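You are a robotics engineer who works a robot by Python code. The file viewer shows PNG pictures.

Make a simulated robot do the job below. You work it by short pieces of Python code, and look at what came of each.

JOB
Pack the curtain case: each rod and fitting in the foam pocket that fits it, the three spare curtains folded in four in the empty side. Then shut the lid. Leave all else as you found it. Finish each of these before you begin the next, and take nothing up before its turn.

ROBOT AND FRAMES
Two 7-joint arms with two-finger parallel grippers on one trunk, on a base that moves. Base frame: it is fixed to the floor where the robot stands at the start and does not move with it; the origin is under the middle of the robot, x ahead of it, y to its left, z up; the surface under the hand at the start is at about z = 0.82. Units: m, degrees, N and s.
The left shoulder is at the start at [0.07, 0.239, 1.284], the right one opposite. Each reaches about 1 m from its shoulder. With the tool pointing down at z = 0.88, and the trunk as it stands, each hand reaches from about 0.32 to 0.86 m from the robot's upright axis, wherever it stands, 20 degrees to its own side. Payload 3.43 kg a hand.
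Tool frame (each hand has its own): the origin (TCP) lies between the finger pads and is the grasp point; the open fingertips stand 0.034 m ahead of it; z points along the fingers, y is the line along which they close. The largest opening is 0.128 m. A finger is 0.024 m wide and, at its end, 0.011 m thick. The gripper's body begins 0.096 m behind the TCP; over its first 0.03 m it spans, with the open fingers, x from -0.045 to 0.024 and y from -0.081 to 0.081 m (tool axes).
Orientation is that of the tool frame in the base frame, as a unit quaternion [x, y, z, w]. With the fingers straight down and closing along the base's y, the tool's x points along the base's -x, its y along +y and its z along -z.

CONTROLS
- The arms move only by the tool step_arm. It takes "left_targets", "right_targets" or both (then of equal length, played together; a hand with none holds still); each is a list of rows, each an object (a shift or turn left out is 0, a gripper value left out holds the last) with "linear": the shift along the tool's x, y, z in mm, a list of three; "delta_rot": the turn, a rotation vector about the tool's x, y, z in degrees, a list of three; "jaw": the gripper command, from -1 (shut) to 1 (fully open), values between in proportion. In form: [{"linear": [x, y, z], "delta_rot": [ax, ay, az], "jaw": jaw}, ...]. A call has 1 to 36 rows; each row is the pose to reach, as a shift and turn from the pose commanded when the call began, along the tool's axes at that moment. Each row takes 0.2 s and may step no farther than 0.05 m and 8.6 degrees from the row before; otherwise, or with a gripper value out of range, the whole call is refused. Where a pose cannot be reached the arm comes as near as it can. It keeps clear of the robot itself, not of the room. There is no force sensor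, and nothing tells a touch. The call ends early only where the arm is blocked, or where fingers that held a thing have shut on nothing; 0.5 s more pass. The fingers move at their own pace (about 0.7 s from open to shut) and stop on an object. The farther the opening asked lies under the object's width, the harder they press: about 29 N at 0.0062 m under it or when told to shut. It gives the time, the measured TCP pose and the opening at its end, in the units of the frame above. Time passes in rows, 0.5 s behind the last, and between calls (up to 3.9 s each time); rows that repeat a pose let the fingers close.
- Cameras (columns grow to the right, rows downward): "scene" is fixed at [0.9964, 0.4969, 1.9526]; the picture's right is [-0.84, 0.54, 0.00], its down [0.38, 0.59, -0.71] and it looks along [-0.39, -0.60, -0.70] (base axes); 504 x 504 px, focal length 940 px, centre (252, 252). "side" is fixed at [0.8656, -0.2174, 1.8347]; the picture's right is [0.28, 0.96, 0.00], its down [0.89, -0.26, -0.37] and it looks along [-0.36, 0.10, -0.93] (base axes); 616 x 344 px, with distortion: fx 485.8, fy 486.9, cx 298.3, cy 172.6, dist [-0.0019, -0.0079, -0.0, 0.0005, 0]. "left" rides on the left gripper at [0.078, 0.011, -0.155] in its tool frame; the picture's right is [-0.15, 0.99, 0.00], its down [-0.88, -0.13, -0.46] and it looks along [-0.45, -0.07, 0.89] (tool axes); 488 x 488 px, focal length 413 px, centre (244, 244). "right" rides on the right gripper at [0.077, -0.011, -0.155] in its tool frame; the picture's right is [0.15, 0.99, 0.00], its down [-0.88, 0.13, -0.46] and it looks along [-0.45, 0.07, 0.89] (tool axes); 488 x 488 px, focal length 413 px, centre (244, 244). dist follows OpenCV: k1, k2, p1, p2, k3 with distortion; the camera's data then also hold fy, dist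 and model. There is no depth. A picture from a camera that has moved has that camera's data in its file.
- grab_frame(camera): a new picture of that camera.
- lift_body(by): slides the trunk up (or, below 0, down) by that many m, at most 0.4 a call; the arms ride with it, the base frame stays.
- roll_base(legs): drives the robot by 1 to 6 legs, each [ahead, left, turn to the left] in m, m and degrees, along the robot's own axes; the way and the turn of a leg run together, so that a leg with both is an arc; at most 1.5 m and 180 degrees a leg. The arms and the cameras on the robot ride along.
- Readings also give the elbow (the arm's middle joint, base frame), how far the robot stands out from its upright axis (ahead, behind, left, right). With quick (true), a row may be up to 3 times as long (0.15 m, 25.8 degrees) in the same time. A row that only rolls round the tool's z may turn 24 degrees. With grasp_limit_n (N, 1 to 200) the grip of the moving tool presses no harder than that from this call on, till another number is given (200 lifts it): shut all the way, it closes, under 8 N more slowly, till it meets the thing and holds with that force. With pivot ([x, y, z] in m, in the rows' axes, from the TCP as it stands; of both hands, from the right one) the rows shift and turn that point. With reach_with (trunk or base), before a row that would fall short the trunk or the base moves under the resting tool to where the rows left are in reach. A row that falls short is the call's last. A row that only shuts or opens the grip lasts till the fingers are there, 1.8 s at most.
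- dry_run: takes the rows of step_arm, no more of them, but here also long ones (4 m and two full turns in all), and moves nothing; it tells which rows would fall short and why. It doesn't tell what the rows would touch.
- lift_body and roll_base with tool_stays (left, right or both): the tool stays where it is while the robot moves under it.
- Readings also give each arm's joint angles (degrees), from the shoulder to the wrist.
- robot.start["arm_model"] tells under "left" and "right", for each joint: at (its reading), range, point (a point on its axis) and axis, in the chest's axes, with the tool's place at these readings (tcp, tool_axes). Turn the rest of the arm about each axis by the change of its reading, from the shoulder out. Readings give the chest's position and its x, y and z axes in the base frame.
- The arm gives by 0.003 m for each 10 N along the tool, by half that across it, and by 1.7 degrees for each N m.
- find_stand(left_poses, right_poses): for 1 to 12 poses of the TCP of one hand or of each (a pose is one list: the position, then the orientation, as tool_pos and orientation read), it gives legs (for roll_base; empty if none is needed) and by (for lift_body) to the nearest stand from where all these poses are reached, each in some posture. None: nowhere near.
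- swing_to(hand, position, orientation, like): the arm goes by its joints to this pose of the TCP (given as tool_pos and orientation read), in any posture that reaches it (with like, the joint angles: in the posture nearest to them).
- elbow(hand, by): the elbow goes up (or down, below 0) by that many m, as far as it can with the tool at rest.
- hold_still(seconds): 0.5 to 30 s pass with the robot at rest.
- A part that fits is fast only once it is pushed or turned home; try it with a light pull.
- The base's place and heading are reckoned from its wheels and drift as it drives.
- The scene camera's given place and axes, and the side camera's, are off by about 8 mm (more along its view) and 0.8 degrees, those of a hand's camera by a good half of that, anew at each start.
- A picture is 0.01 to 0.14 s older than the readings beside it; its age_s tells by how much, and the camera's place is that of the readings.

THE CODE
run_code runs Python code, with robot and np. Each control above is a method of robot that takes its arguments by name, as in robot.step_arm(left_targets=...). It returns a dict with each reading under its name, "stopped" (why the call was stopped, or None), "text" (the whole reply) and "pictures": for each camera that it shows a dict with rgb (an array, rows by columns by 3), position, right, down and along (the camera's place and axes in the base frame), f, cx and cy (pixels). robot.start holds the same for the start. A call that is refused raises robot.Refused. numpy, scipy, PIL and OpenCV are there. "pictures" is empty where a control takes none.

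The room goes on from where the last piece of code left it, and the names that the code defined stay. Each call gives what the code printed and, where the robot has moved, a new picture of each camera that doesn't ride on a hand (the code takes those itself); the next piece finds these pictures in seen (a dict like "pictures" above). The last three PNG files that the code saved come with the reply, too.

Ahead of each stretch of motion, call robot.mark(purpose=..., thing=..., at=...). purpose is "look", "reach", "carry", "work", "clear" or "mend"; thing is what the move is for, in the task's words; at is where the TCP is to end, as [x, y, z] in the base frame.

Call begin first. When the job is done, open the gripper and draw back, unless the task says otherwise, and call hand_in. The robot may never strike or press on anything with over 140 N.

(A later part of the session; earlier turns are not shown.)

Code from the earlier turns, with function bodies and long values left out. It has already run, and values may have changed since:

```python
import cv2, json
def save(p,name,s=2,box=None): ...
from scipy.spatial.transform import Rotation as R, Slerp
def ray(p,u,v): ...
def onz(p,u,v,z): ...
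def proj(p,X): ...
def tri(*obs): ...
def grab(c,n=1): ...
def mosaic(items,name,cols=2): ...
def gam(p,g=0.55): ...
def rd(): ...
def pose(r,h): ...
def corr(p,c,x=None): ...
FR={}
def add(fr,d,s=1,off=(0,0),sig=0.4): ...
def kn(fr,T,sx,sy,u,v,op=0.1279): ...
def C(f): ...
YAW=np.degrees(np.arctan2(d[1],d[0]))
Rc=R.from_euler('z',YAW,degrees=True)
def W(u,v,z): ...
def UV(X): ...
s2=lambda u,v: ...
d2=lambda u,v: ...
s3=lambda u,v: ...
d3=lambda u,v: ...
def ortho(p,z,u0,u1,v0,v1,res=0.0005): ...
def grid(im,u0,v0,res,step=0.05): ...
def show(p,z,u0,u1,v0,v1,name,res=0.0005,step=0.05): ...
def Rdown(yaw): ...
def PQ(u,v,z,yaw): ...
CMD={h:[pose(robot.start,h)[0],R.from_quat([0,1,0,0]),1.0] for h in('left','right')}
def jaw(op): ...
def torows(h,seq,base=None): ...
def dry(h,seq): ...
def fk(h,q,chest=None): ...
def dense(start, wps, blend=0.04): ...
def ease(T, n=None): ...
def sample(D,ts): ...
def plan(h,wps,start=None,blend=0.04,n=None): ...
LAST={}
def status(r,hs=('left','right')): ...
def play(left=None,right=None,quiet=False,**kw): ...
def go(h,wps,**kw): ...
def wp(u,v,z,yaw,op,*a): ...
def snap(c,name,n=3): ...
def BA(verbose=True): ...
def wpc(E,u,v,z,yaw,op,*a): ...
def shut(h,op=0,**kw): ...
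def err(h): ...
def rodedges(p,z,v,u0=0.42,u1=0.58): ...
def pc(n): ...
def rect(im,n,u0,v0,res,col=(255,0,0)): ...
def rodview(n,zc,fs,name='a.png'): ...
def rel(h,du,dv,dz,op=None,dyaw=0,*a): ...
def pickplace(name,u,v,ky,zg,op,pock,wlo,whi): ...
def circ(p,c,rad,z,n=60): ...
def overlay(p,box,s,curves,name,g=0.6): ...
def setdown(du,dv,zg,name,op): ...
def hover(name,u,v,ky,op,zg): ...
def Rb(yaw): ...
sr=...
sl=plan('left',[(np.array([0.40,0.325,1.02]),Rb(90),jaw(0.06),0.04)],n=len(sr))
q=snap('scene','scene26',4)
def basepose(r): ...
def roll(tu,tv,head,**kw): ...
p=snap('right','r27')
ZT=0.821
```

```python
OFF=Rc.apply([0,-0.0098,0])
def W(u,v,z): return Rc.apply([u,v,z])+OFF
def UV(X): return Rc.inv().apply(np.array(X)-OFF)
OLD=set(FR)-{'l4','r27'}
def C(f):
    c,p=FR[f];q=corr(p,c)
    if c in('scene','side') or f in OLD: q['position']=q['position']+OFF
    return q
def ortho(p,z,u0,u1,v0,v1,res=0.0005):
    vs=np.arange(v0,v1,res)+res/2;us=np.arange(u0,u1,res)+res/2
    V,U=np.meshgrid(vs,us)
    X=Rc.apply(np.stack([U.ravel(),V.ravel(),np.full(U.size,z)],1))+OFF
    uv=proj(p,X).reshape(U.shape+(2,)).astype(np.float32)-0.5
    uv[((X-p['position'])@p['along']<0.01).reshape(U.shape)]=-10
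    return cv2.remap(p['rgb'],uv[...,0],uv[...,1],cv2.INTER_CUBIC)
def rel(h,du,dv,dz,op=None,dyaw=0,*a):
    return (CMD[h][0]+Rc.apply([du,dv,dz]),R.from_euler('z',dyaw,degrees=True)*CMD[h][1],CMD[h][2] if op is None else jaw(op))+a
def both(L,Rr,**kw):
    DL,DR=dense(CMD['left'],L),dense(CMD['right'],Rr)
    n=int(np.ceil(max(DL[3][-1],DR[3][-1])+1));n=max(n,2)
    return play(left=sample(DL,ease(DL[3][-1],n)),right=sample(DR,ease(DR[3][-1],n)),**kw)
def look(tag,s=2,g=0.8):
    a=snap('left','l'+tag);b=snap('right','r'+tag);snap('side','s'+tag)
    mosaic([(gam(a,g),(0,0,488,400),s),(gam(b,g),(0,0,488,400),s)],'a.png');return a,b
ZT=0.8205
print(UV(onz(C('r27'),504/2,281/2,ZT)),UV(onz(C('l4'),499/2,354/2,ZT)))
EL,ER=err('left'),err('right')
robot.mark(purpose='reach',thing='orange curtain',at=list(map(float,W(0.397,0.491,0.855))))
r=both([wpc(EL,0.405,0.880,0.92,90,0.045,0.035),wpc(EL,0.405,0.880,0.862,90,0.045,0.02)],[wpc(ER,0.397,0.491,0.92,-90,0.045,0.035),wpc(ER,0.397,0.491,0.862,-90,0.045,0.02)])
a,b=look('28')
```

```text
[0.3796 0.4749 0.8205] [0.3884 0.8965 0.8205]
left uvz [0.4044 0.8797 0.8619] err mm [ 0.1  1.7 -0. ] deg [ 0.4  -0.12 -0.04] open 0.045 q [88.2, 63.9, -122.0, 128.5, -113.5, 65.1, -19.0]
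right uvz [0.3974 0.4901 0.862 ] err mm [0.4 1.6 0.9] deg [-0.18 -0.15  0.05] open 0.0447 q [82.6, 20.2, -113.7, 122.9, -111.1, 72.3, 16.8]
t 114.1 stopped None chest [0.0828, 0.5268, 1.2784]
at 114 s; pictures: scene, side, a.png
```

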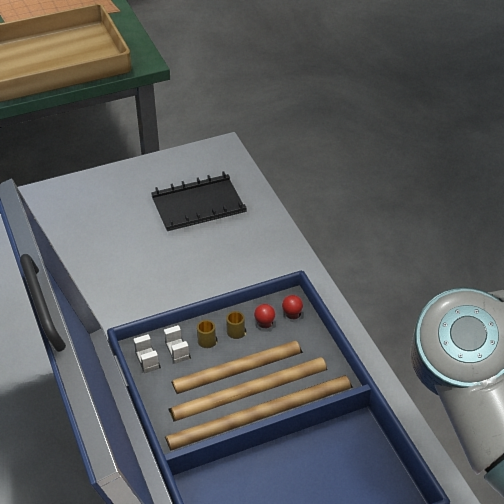

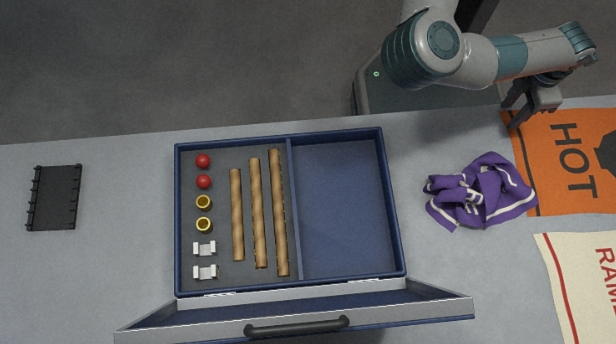

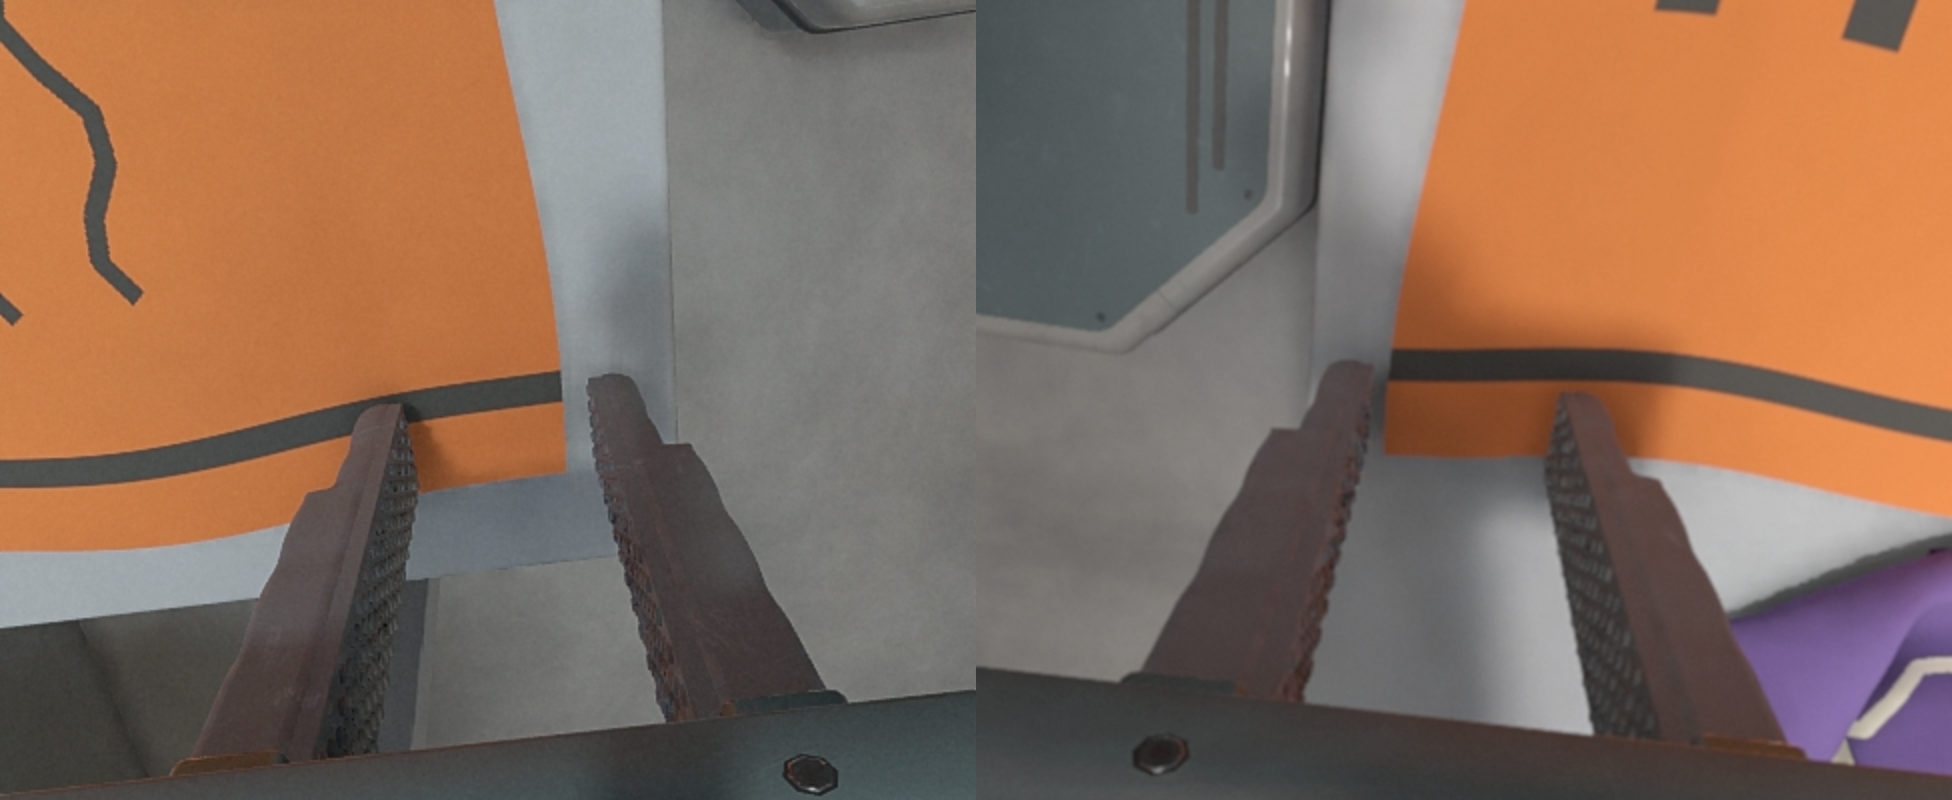

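```python
r=both([rel('left',0.001,0,-0.0092,None,0,0.006)],[rel('right',0,0.0005,-0.0092,None,0,0.006)])
a,b=look('29')
```

```text
left uvz [0.4053 0.8793 0.8555] err mm [-0.1  1.3  2.8] deg [ 0.38 -0.28 -0.04] open 0.045 q [87.2, 63.5, -122.0, 127.7, -114.4, 64.5, -18.8]
right uvz [0.3973 0.4904 0.8555] err mm [0.2 1.4 3.6] deg [-0.12 -0.4   0.05] open 0.045 q [81.9, 20.1, -114.0, 122.3, -112.0, 72.1, 16.8]
t 115.0 stopped None chest [0.0817, 0.5267, 1.2787]
at 115 s; pictures: scene, side, a.png
```

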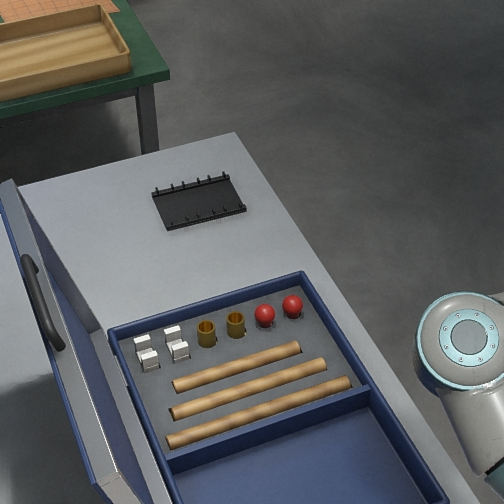

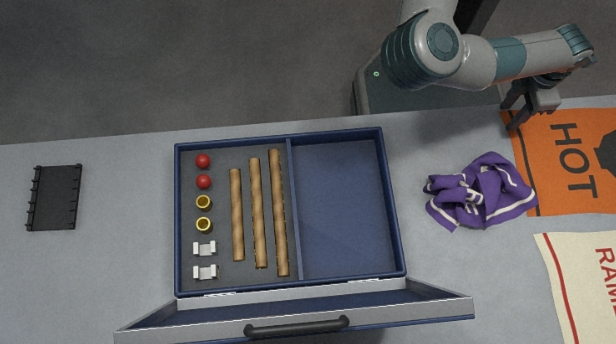

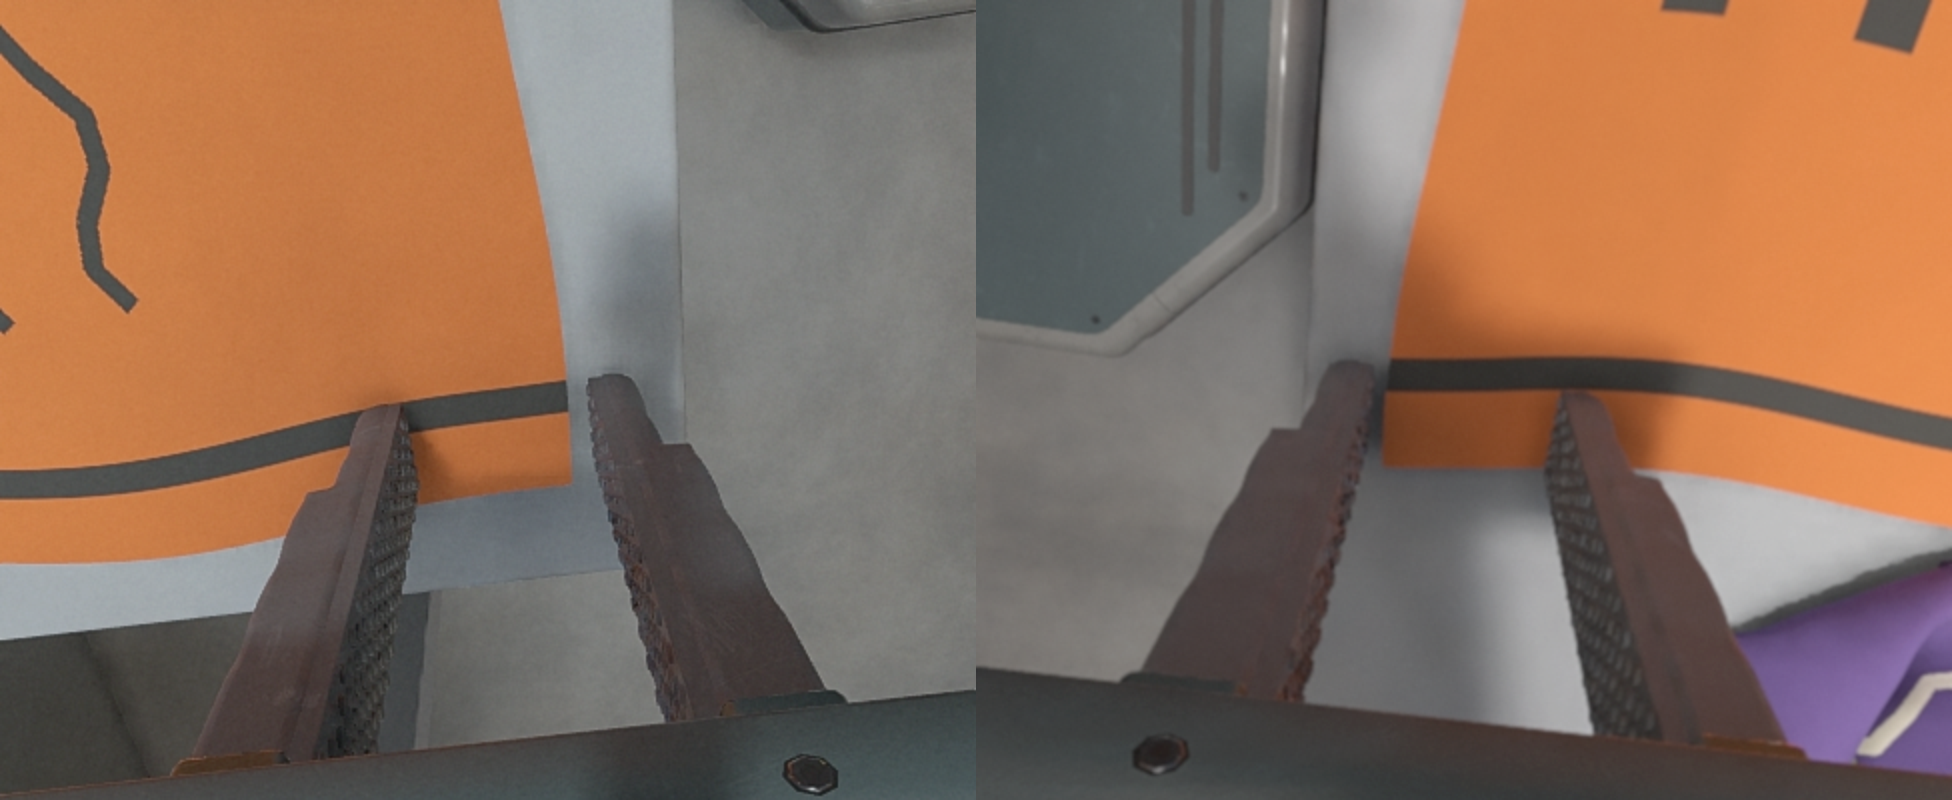

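```python
def pinch_rows(h,d,op0,dz=0,steps=(0.75,0.5,0.25,0.0),frac=1.0):
    # d: unit direction (u,v) from the outer finger to the inner one; the inner finger stays put
    out=[]
    for s in steps:
        sh=frac*op0*(1-s)/2
        out.append((CMD[h][0]+Rc.apply([d[0]*sh,d[1]*sh,dz]),CMD[h][1],jaw(op0*s)))
    return out+[out[-1]]*2
r=play(left=pinch_rows('left',(1,0),0.045,0.001),right=pinch_rows('right',(1,0),0.045,0.001))
a,b=look('30')
```

```text
left uvz [0.4277 0.8796 0.8557] err mm [-0.1  1.6  2. ] deg [ 0.24 -0.1  -0.11] open 0.0042 q [87.7, 62.0, -121.0, 124.2, -111.4, 64.0, -21.7]
right uvz [0.4199 0.4909 0.8557] err mm [0.3 1.9 2.8] deg [-0.1  -0.23  0.14] open 0.0047 q [83.1, 20.1, -114.1, 119.0, -109.7, 70.4, 13.0]
t 116.2 stopped None chest [0.0822, 0.5267, 1.2781]
at 116 s; pictures: scene, side, a.png
```

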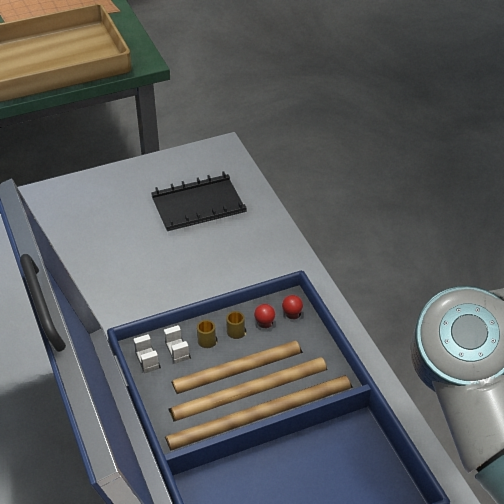

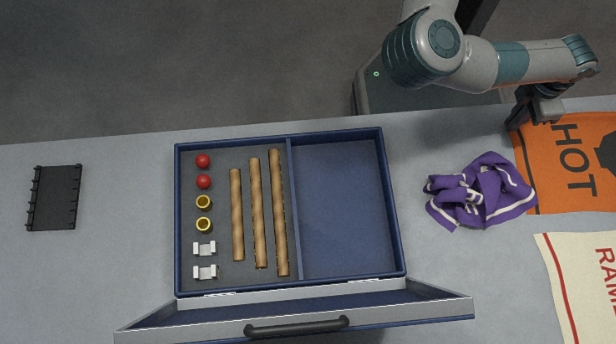

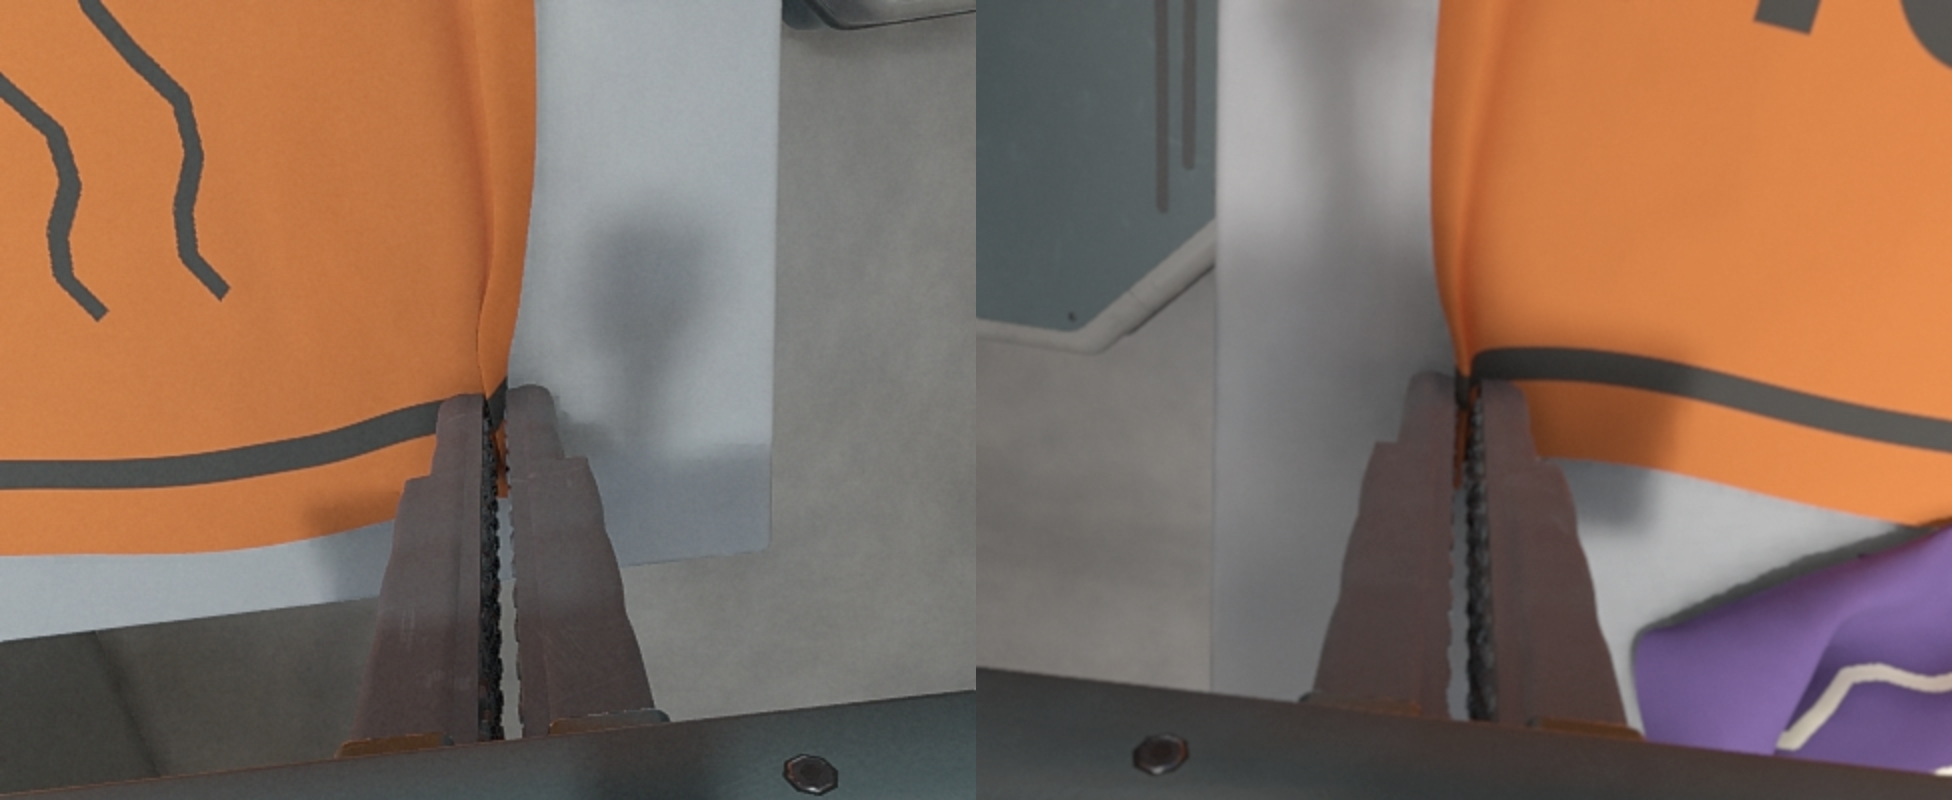

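```python
robot.mark(purpose='work',thing='orange curtain',at=list(map(float,W(0.365,0.506,0.945))))
r=both([rel('left',-0.008,0.003,0.03,None,0,0.02),rel('left',-0.06,0.015,0.092,None,0,0.02)],[rel('right',-0.008,0.003,0.03,None,0,0.02),rel('right',-0.06,0.015,0.092,None,0,0.02)])
a,b=look('31')
show(C('s31'),ZT,0.33,0.75,0.2,0.8,'b.png',0.0005)
```

```text
left uvz [0.3689 0.8942 0.9464] err mm [1.  1.  0.7] deg [ 0.25  0.06 -0.11] open 0.0026 q [97.6, 72.9, -118.7, 138.7, -105.3, 74.4, -21.9]
right uvz [0.3597 0.5052 0.9456] err mm [0.1 1.2 0.7] deg [-0.1  -0.23  0.05] open 0.0026 q [89.8, 17.7, -108.2, 132.2, -102.9, 76.7, 25.4]
t 118.2 stopped None chest [0.0828, 0.5269, 1.2786]
at 118 s; pictures: scene, side, a.png, b.png
```

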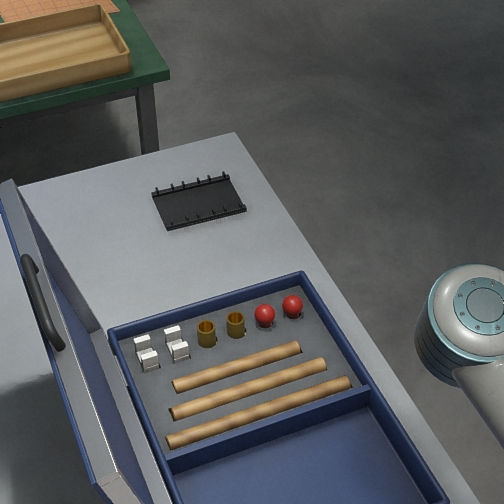

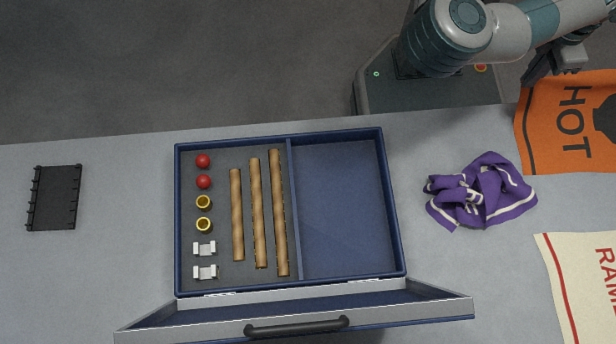

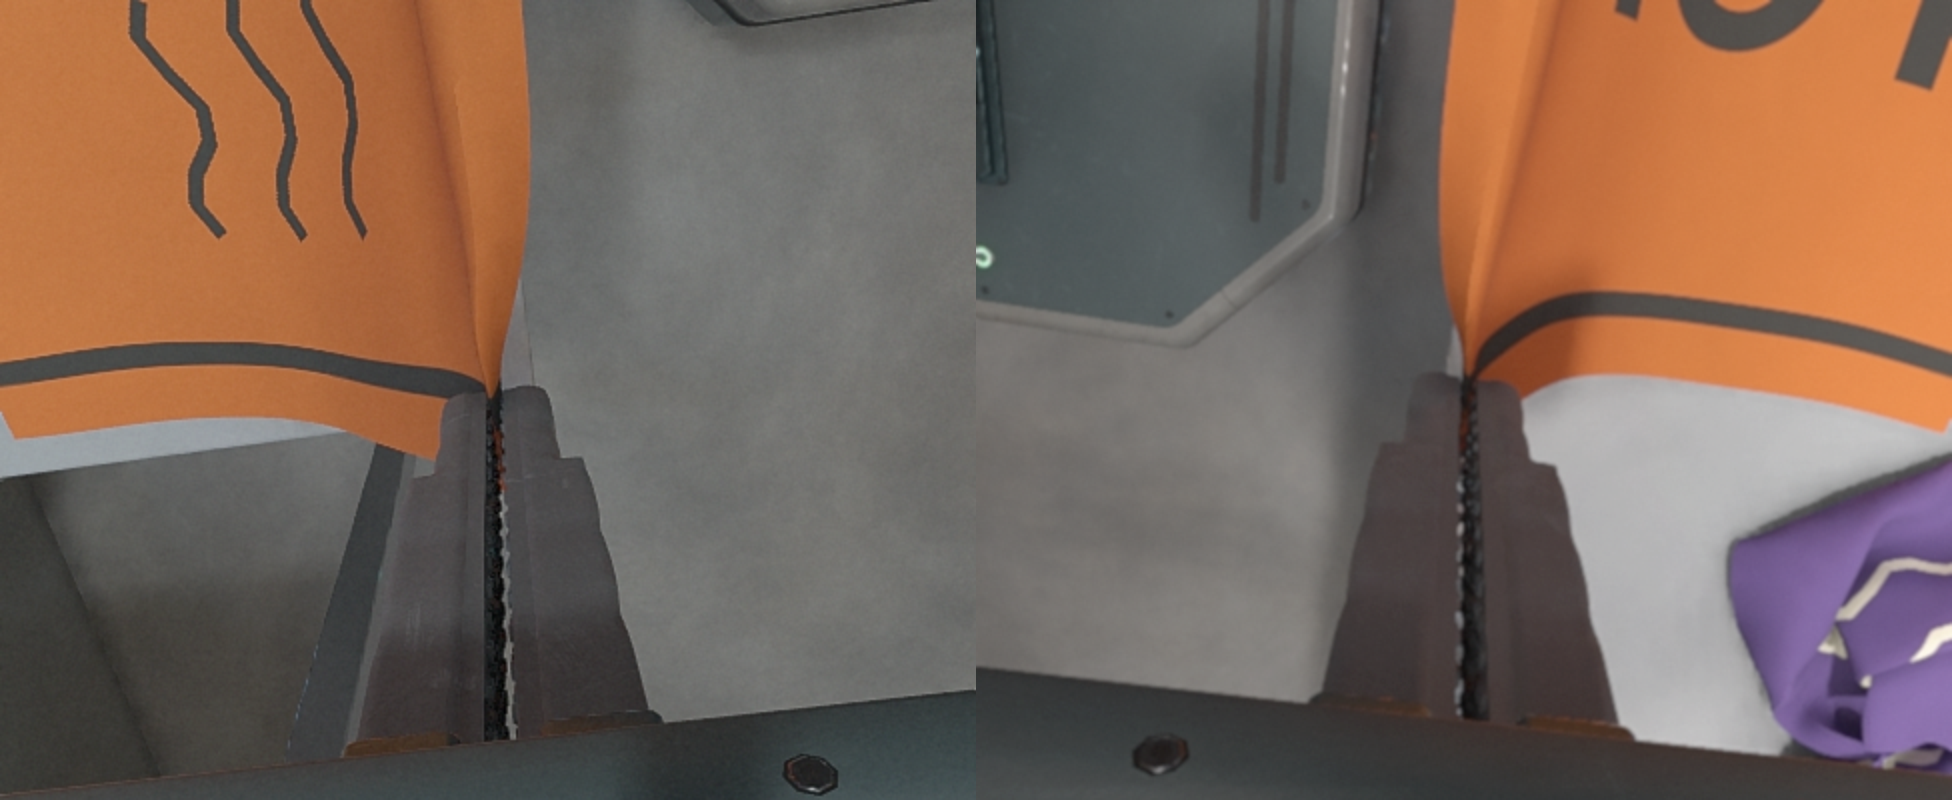

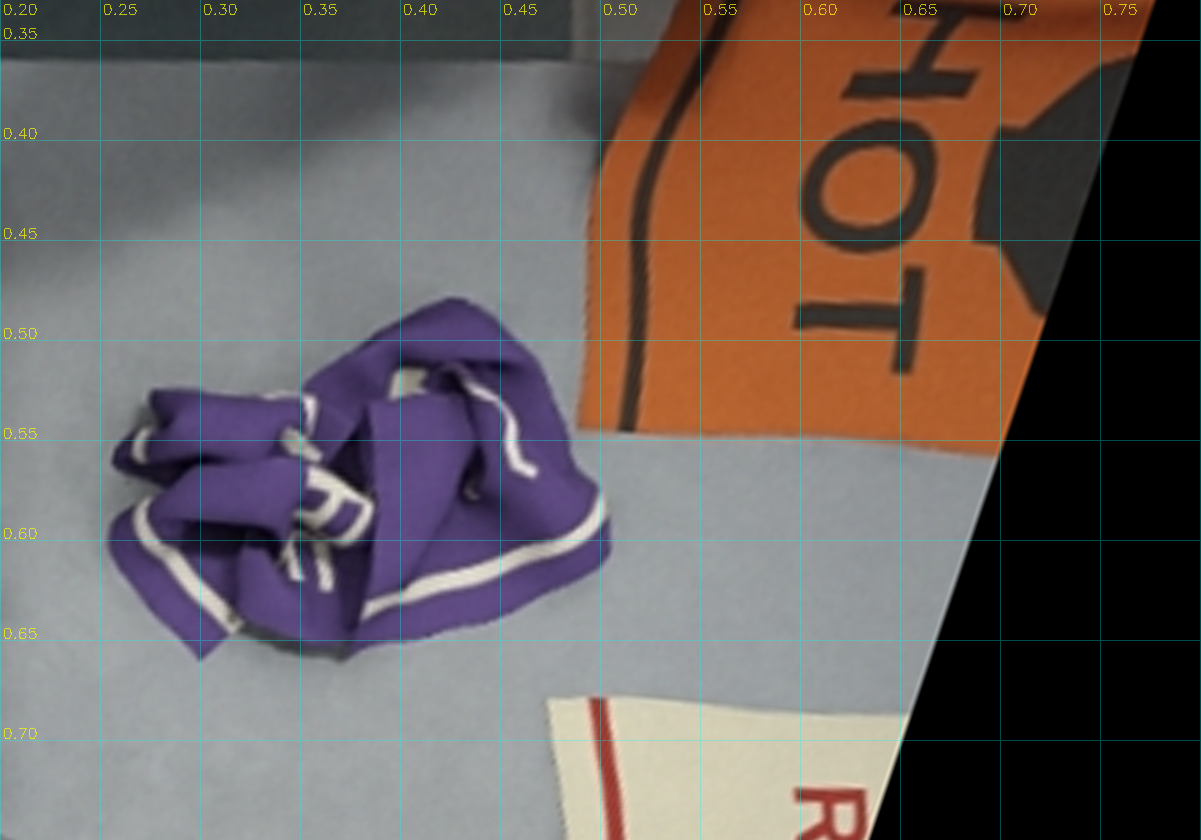

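```python
ZS=0.8205; TIP=0.035
def Rt(yaw,lean=0,ld=0):
    # lean: the hand's body leans toward table direction ld (deg from +u)
    ax=Rc.apply([-np.sin(np.radians(ld)),np.cos(np.radians(ld)),0])
    return R.from_rotvec(ax*np.radians(lean))*Rdown(yaw)
ERR={'left':np.array([0.3,1.3,0.3])*1e-3,'right':np.array([0.2,1.4,0.9])*1e-3}
def tw(h,u,v,ht,yaw,op,lean=0,ld=0,sp=0.04,bl=0.04):
    r=Rt(yaw,lean,ld);return (W(u,v,ZS+ht)-r.apply([0,0,TIP])-ERR[h],r,jaw(op),sp,bl)
def tip(h):
    p,q=pose(LAST['r'],h);return UV(p+q.apply([0,0,TIP]))-[0,0,ZS]
fl=UV(onz(C('l31'),16/2,438/2,ZT));fr=UV(onz(C('r31'),(1946-976)/2,432/2,ZT));print(fl,fr,tip('left'),tip('right'))
def foldpath(h,uf,v,yaw,hend=0.02):
    return [tw(h,uf-0.13,v,0.088,yaw,0,6,0,0.022),tw(h,uf-0.078,v,0.062,yaw,0,17,0,0.02),tw(h,uf-0.040,v,hend,yaw,0,25,0,0.015)]
L,Rr=foldpath('left',fl[0],0.895,90),foldpath('right',0.545,0.5045,-90)
print(robot.dry_run(left_targets=torows('left',[w[:3] for w in L]),right_targets=torows('right',[w[:3] for w in Rr]))['text'])
robot.mark(purpose='work',thing='orange curtain',at=list(map(float,Rr[-1][0])))
r=both(L,Rr)
a,b=look('32')
save(C('s32'),'b.png',6,(440,40,616,240))
```

```text
[0.5525 0.9107 0.8205] [0.5443 0.4901 0.8205] [0.3689 0.8943 0.0909] [0.3598 0.5053 0.0901]
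every row is in reach
left uvz [0.5276 0.8952 0.8719] err mm [ 0.7  1.4 -0. ] deg [ 0.02 -0.24 -0.  ] open 0.0026 q [88.1, 45.7, -117.8, 85.9, -73.3, 80.3, -54.4]
right uvz [0.5197 0.505  0.8728] err mm [0.2 1.9 1.5] deg [-0.31 -0.37  0.07] open 0.0026 q [80.7, 14.1, -105.4, 80.7, -73.8, 81.7, -27.3]
t 121.4 stopped None chest [0.084, 0.5264, 1.2787]
at 121 s; pictures: scene, side, a.png, b.png
```

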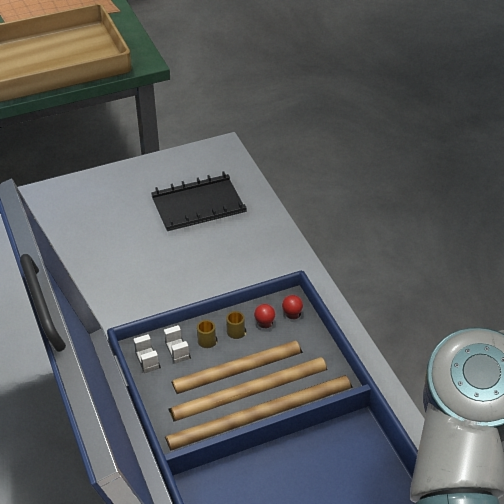

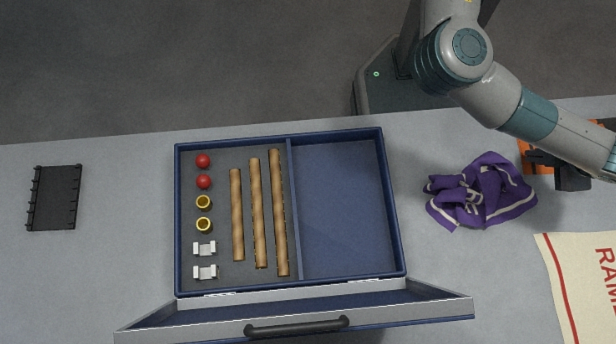

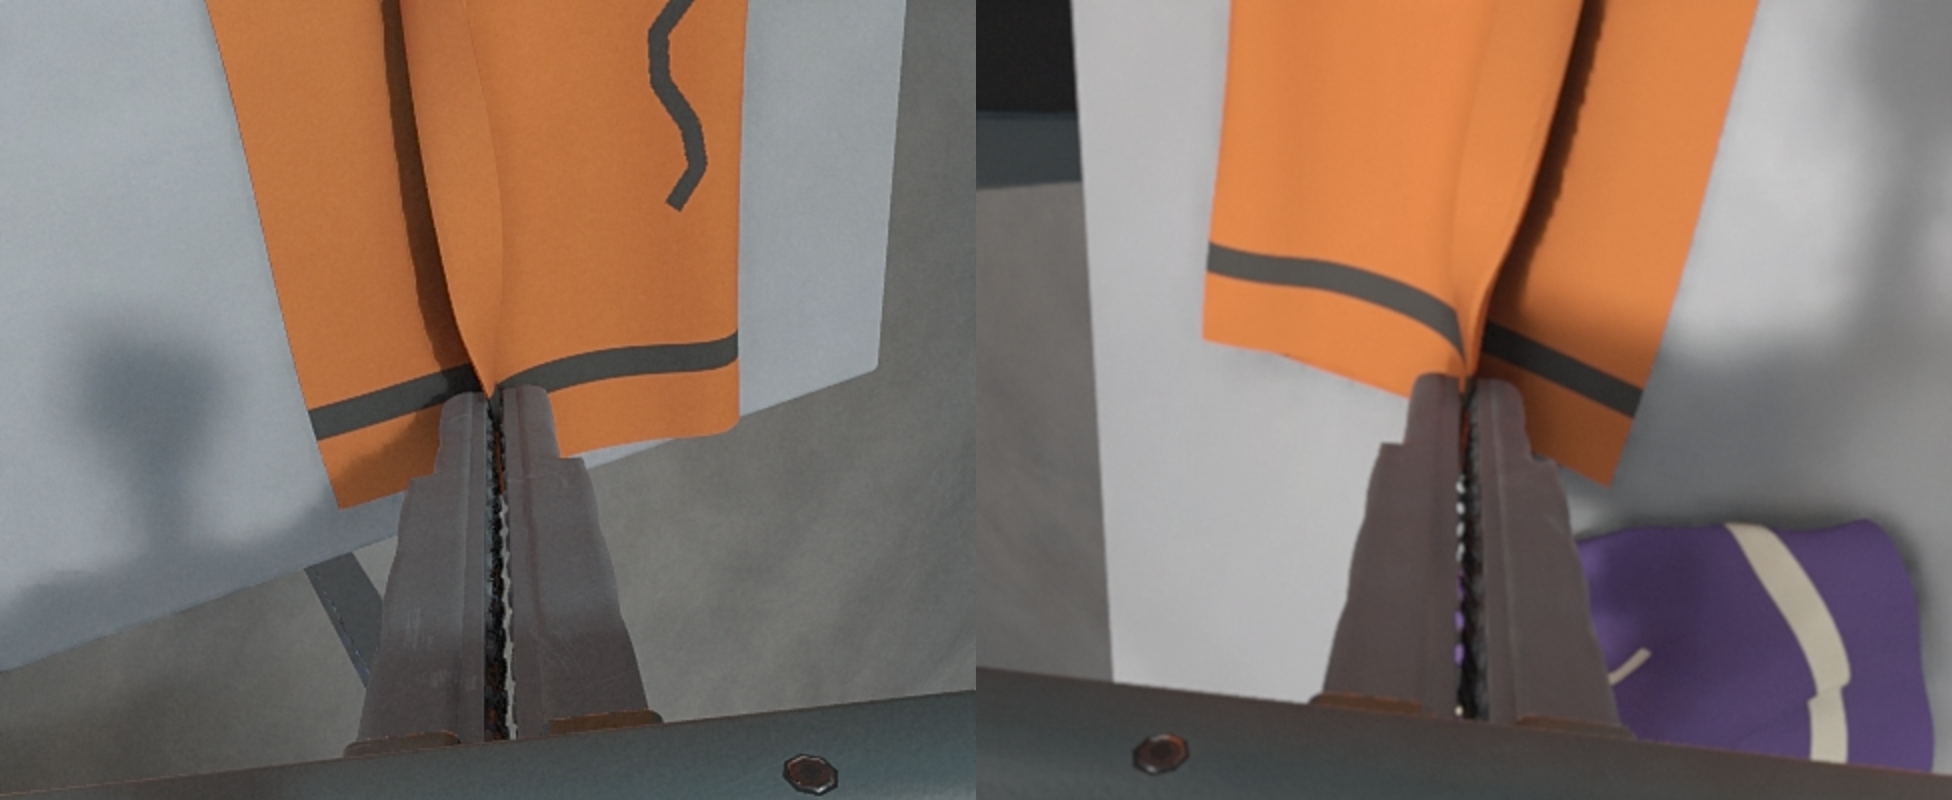

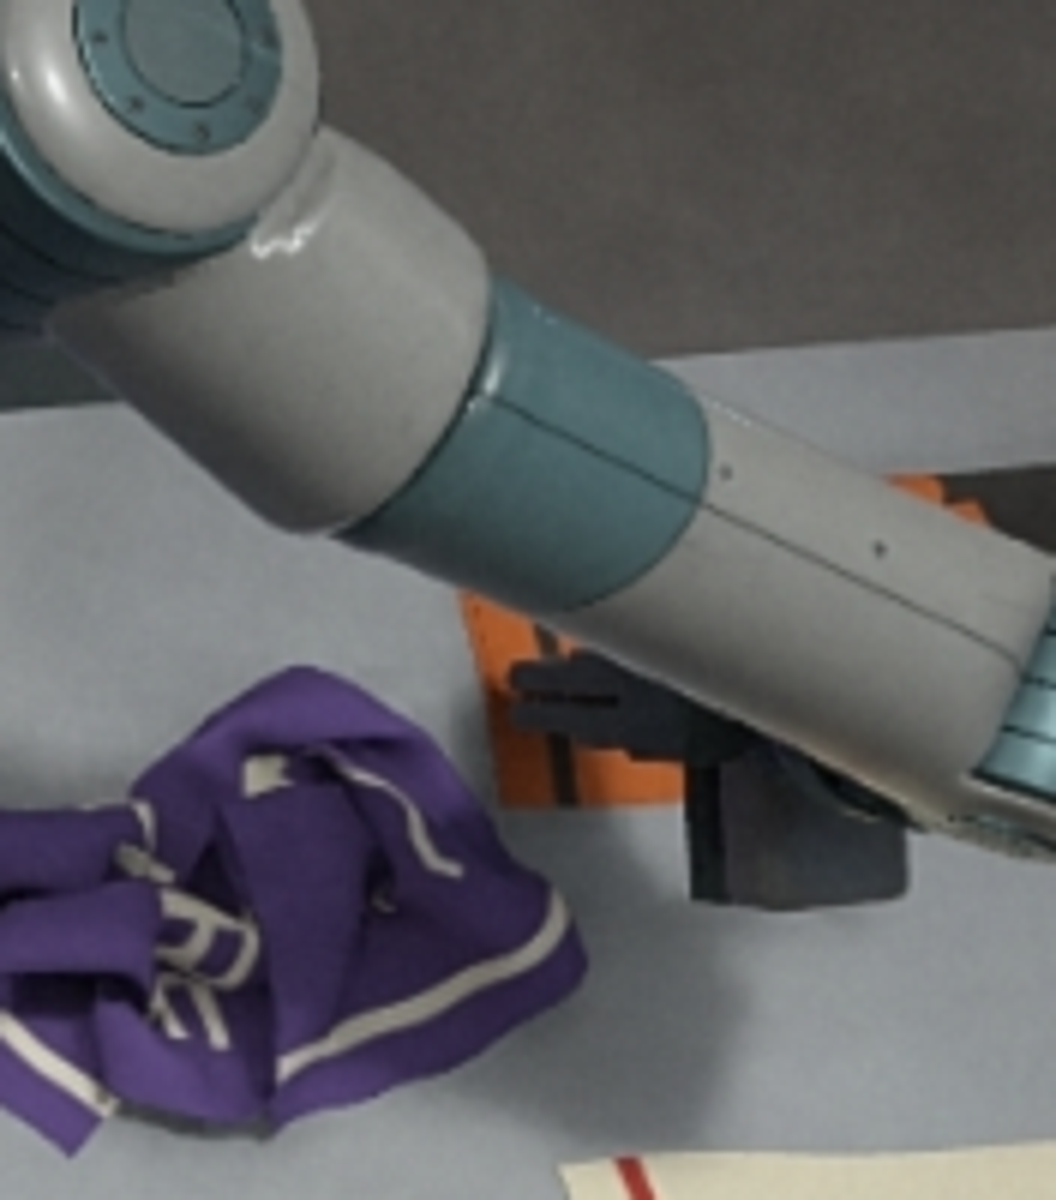

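```python
def LP(f,x,y,z): return UV(onz(C(f),x/2,y/2,z))
def RP(f,x,y,z): return UV(onz(C(f),(x-976)/2,y/2,z))
print('far corners',LP('l32',340,509,ZT),RP('r32',1608,487,ZT))
print('crease',LP('l32',738,420,ZT+0.008),LP('l32',746,10,ZT+0.008),RP('r32',1203,338,ZT+0.008),RP('r32',1231,10,ZT+0.008))
print(tip('left'),tip('right'))
```

```text
far corners [0.5537 0.9116 0.8205] [0.5423 0.4903 0.8205]
crease [0.4278 0.9218 0.8285] [0.4246 0.8099 0.8285] [0.4145 0.4996 0.8285] [0.4233 0.587  0.8285]
[0.513  0.8952 0.0196] [0.5052 0.5049 0.0205]
at 121 s; pictures: none, as the robot has not moved
```

```python
robot.mark(purpose='clear',thing='orange curtain',at=list(map(float,CMD['right'][0]+[0,0,0.08])))
r=play(left=[rel('left',0.003,0,0.002,0.02),rel('left',0.008,0,0.005,0.045),rel('left',0.008,0,0.005,0.045)],right=[rel('right',0.003,0,0.002,0.02),rel('right',0.008,0,0.005,0.045),rel('right',0.008,0,0.005,0.045)])
a,b=look('33')
```

```text
left uvz [0.5356 0.8956 0.8772] err mm [0.7 1.8 0.3] deg [ 0.03 -0.09  0.  ] open 0.045 q [88.3, 45.2, -117.3, 84.4, -72.6, 81.3, -55.3]
right uvz [0.5275 0.5057 0.8777] err mm [0.2 2.7 1.4] deg [-0.3  -0.22  0.07] open 0.0447 q [81.0, 13.6, -105.0, 79.1, -73.2, 82.6, -28.2]
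t 122.3 stopped None chest [0.0844, 0.5264, 1.2787]
at 122 s; pictures: scene, side, a.png
```

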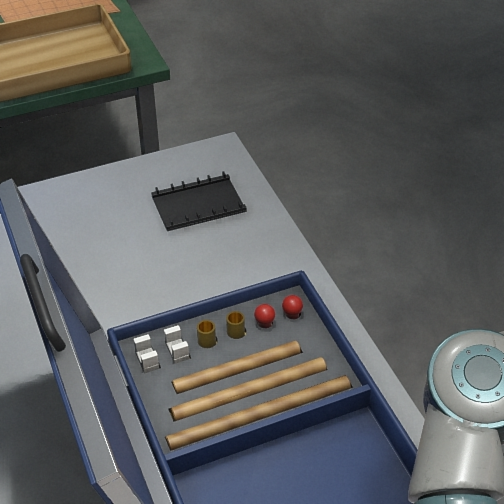

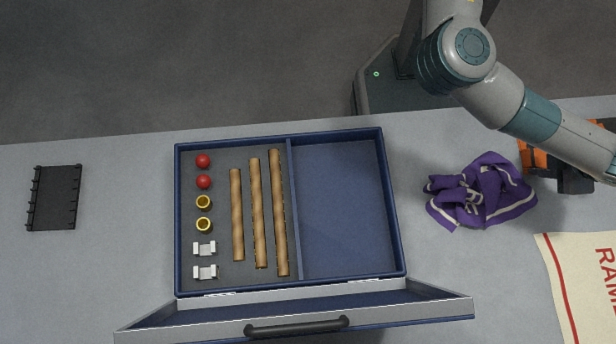

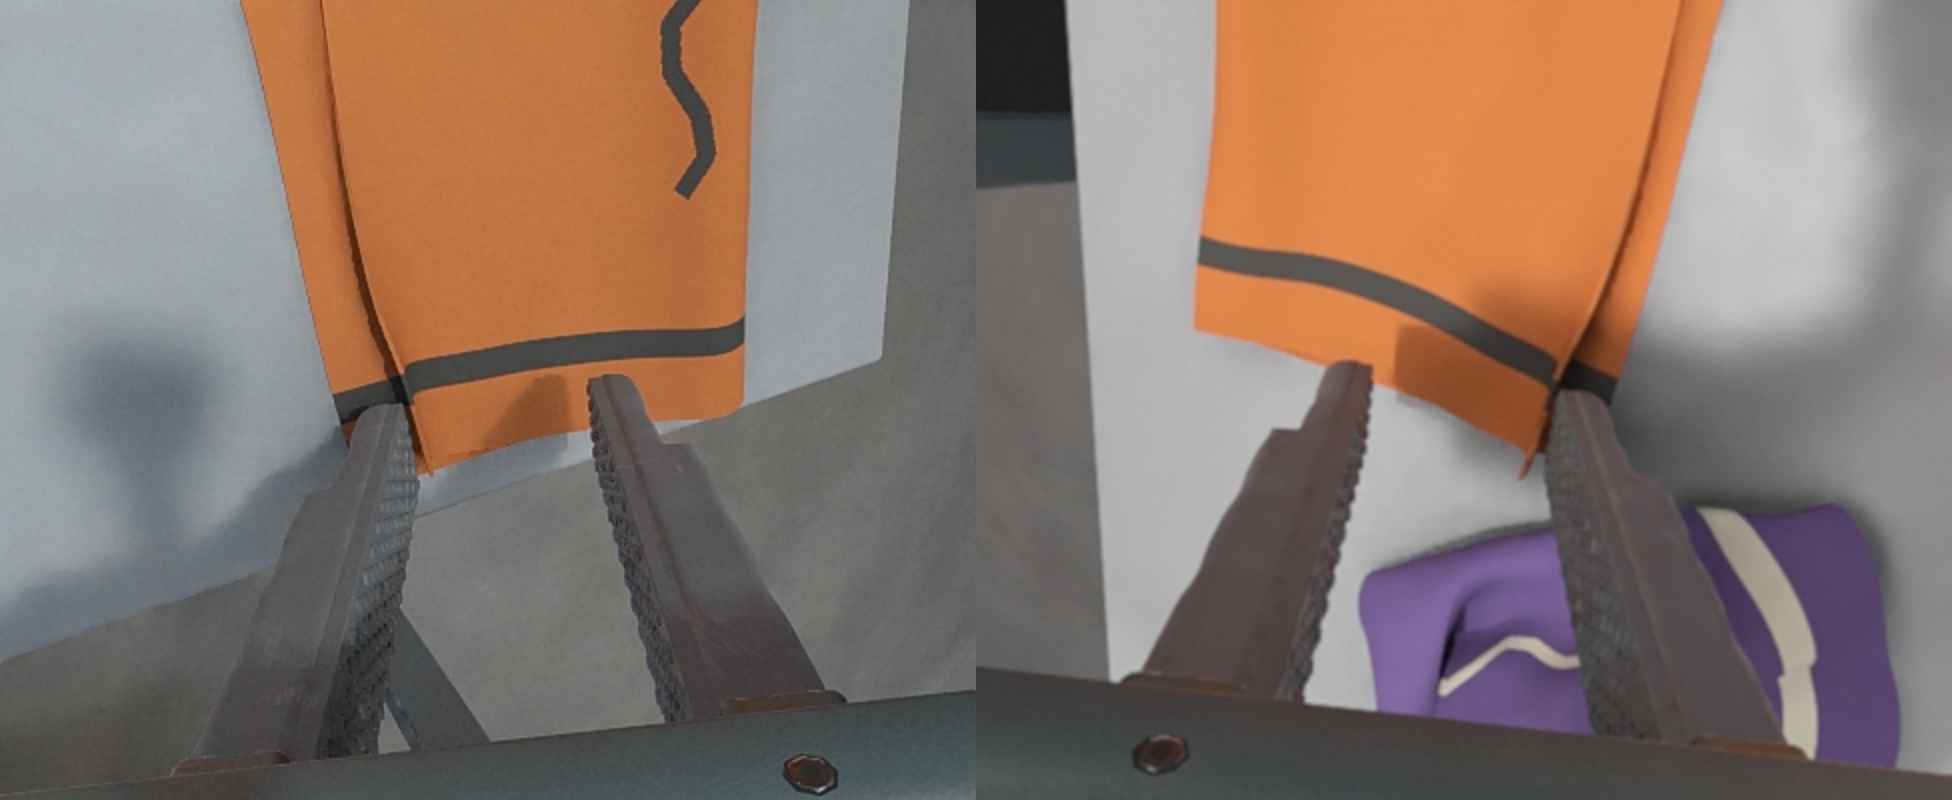

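```python
r=both([rel('left',0.028,0,0.012,None,0,0.015)],[rel('right',0.028,0,0.018,None,0,0.015)])
a,b=look('34')
```

```text
left uvz [0.5634 0.8953 0.8892] err mm [0.5 1.5 0.3] deg [ 0.03 -0.09  0.  ] open 0.045 q [88.6, 42.6, -116.1, 78.6, -71.2, 83.9, -58.3]
right uvz [0.5557 0.5056 0.8954] err mm [0.3 2.5 1.1] deg [-0.3  -0.22  0.07] open 0.0447 q [82.2, 12.1, -103.9, 73.4, -71.7, 85.6, -32.1]
t 123.6 stopped None chest [0.0844, 0.5264, 1.2787]
at 124 s; pictures: scene, side, a.png
```

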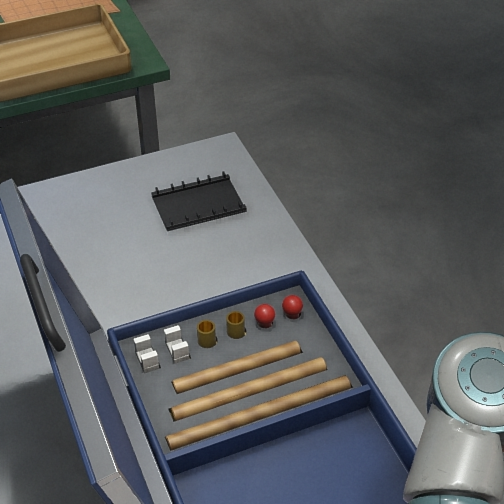

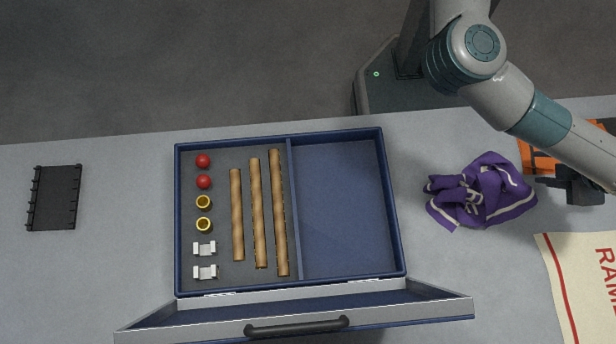

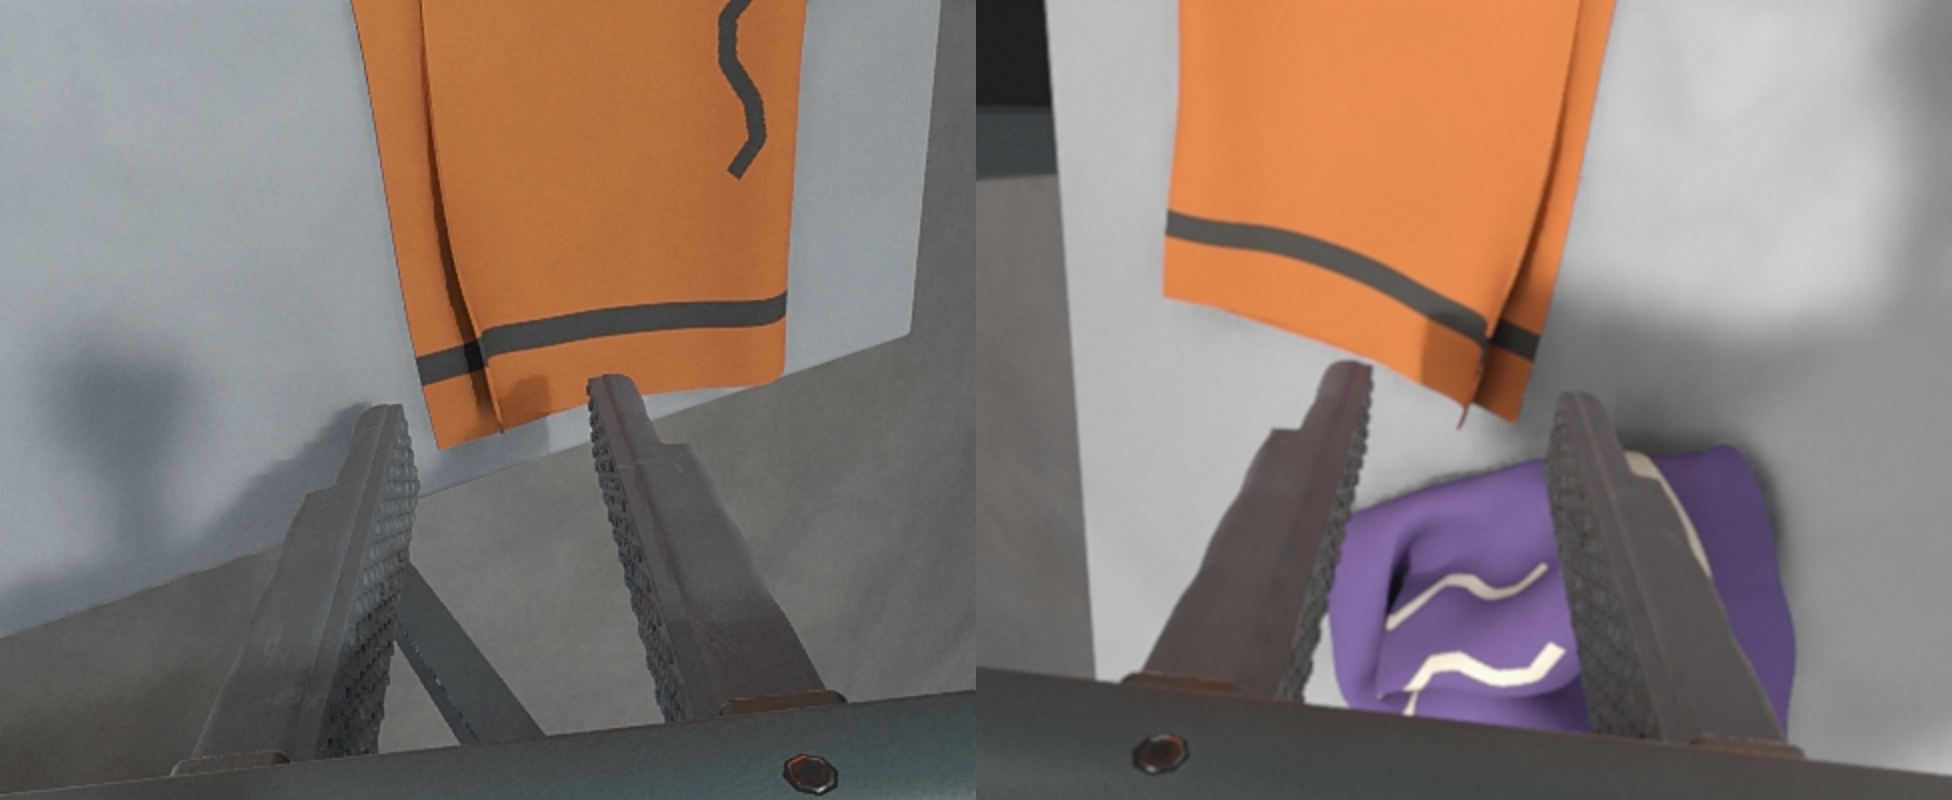

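```python
def t2(*o):
    X,e=tri(*[(C(f),(x-(976 if f[0]=='r' else 0))/2,y/2) for f,x,y in o]);return UV(X),e
print('L top',t2(('l33',431,476),('l34',503,433)),'R top',t2(('r33',1522,479),('r34',1459,428)))
print('L crease',t2(('l33',744,318),('l34',786,291),('l32',738,330)),'R crease',t2(('r33',1200,236),('r34',1167,210),('r32',1209,241)))
print('L base',LP('l34',486,352,ZT+0.004),LP('l34',424,5,ZT+0.004),'R base',RP('r34',1486,338,ZT+0.004),RP('r34',1578,5,ZT+0.004))
print('far',LP('l34',439,448,ZT),LP('l34',350,5,ZT),RP('r34',1517,421,ZT),RP('r34',1615,5,ZT))
mosaic([(gam(C('l34')),(190,130,300,240),8),(gam(C('r34')),(200,130,310,240),8)],'a.png')
```

```text
L top (array([0.5363, 0.9085, 0.8304]), [0.0002, 0.0002]) R top (array([0.5265, 0.4855, 0.8256]), [0.0003, 0.0003])
L crease (array([0.4246, 0.894 , 0.8242]), [0.0003, 0.0004, 0.0007]) R crease (array([0.4159, 0.5285, 0.8275]), [0.0001, 0.0001, 0.0001])
L base [0.5355 0.8851 0.8245] [0.5379 0.7979 0.8245] R base [0.5302 0.5152 0.8245] [0.5398 0.6005 0.8245]
far [0.5534 0.9112 0.8205] [0.5547 0.7956 0.8205] [0.5429 0.4915 0.8205] [0.5476 0.6018 0.8205]
at 124 s; pictures: a.png
```

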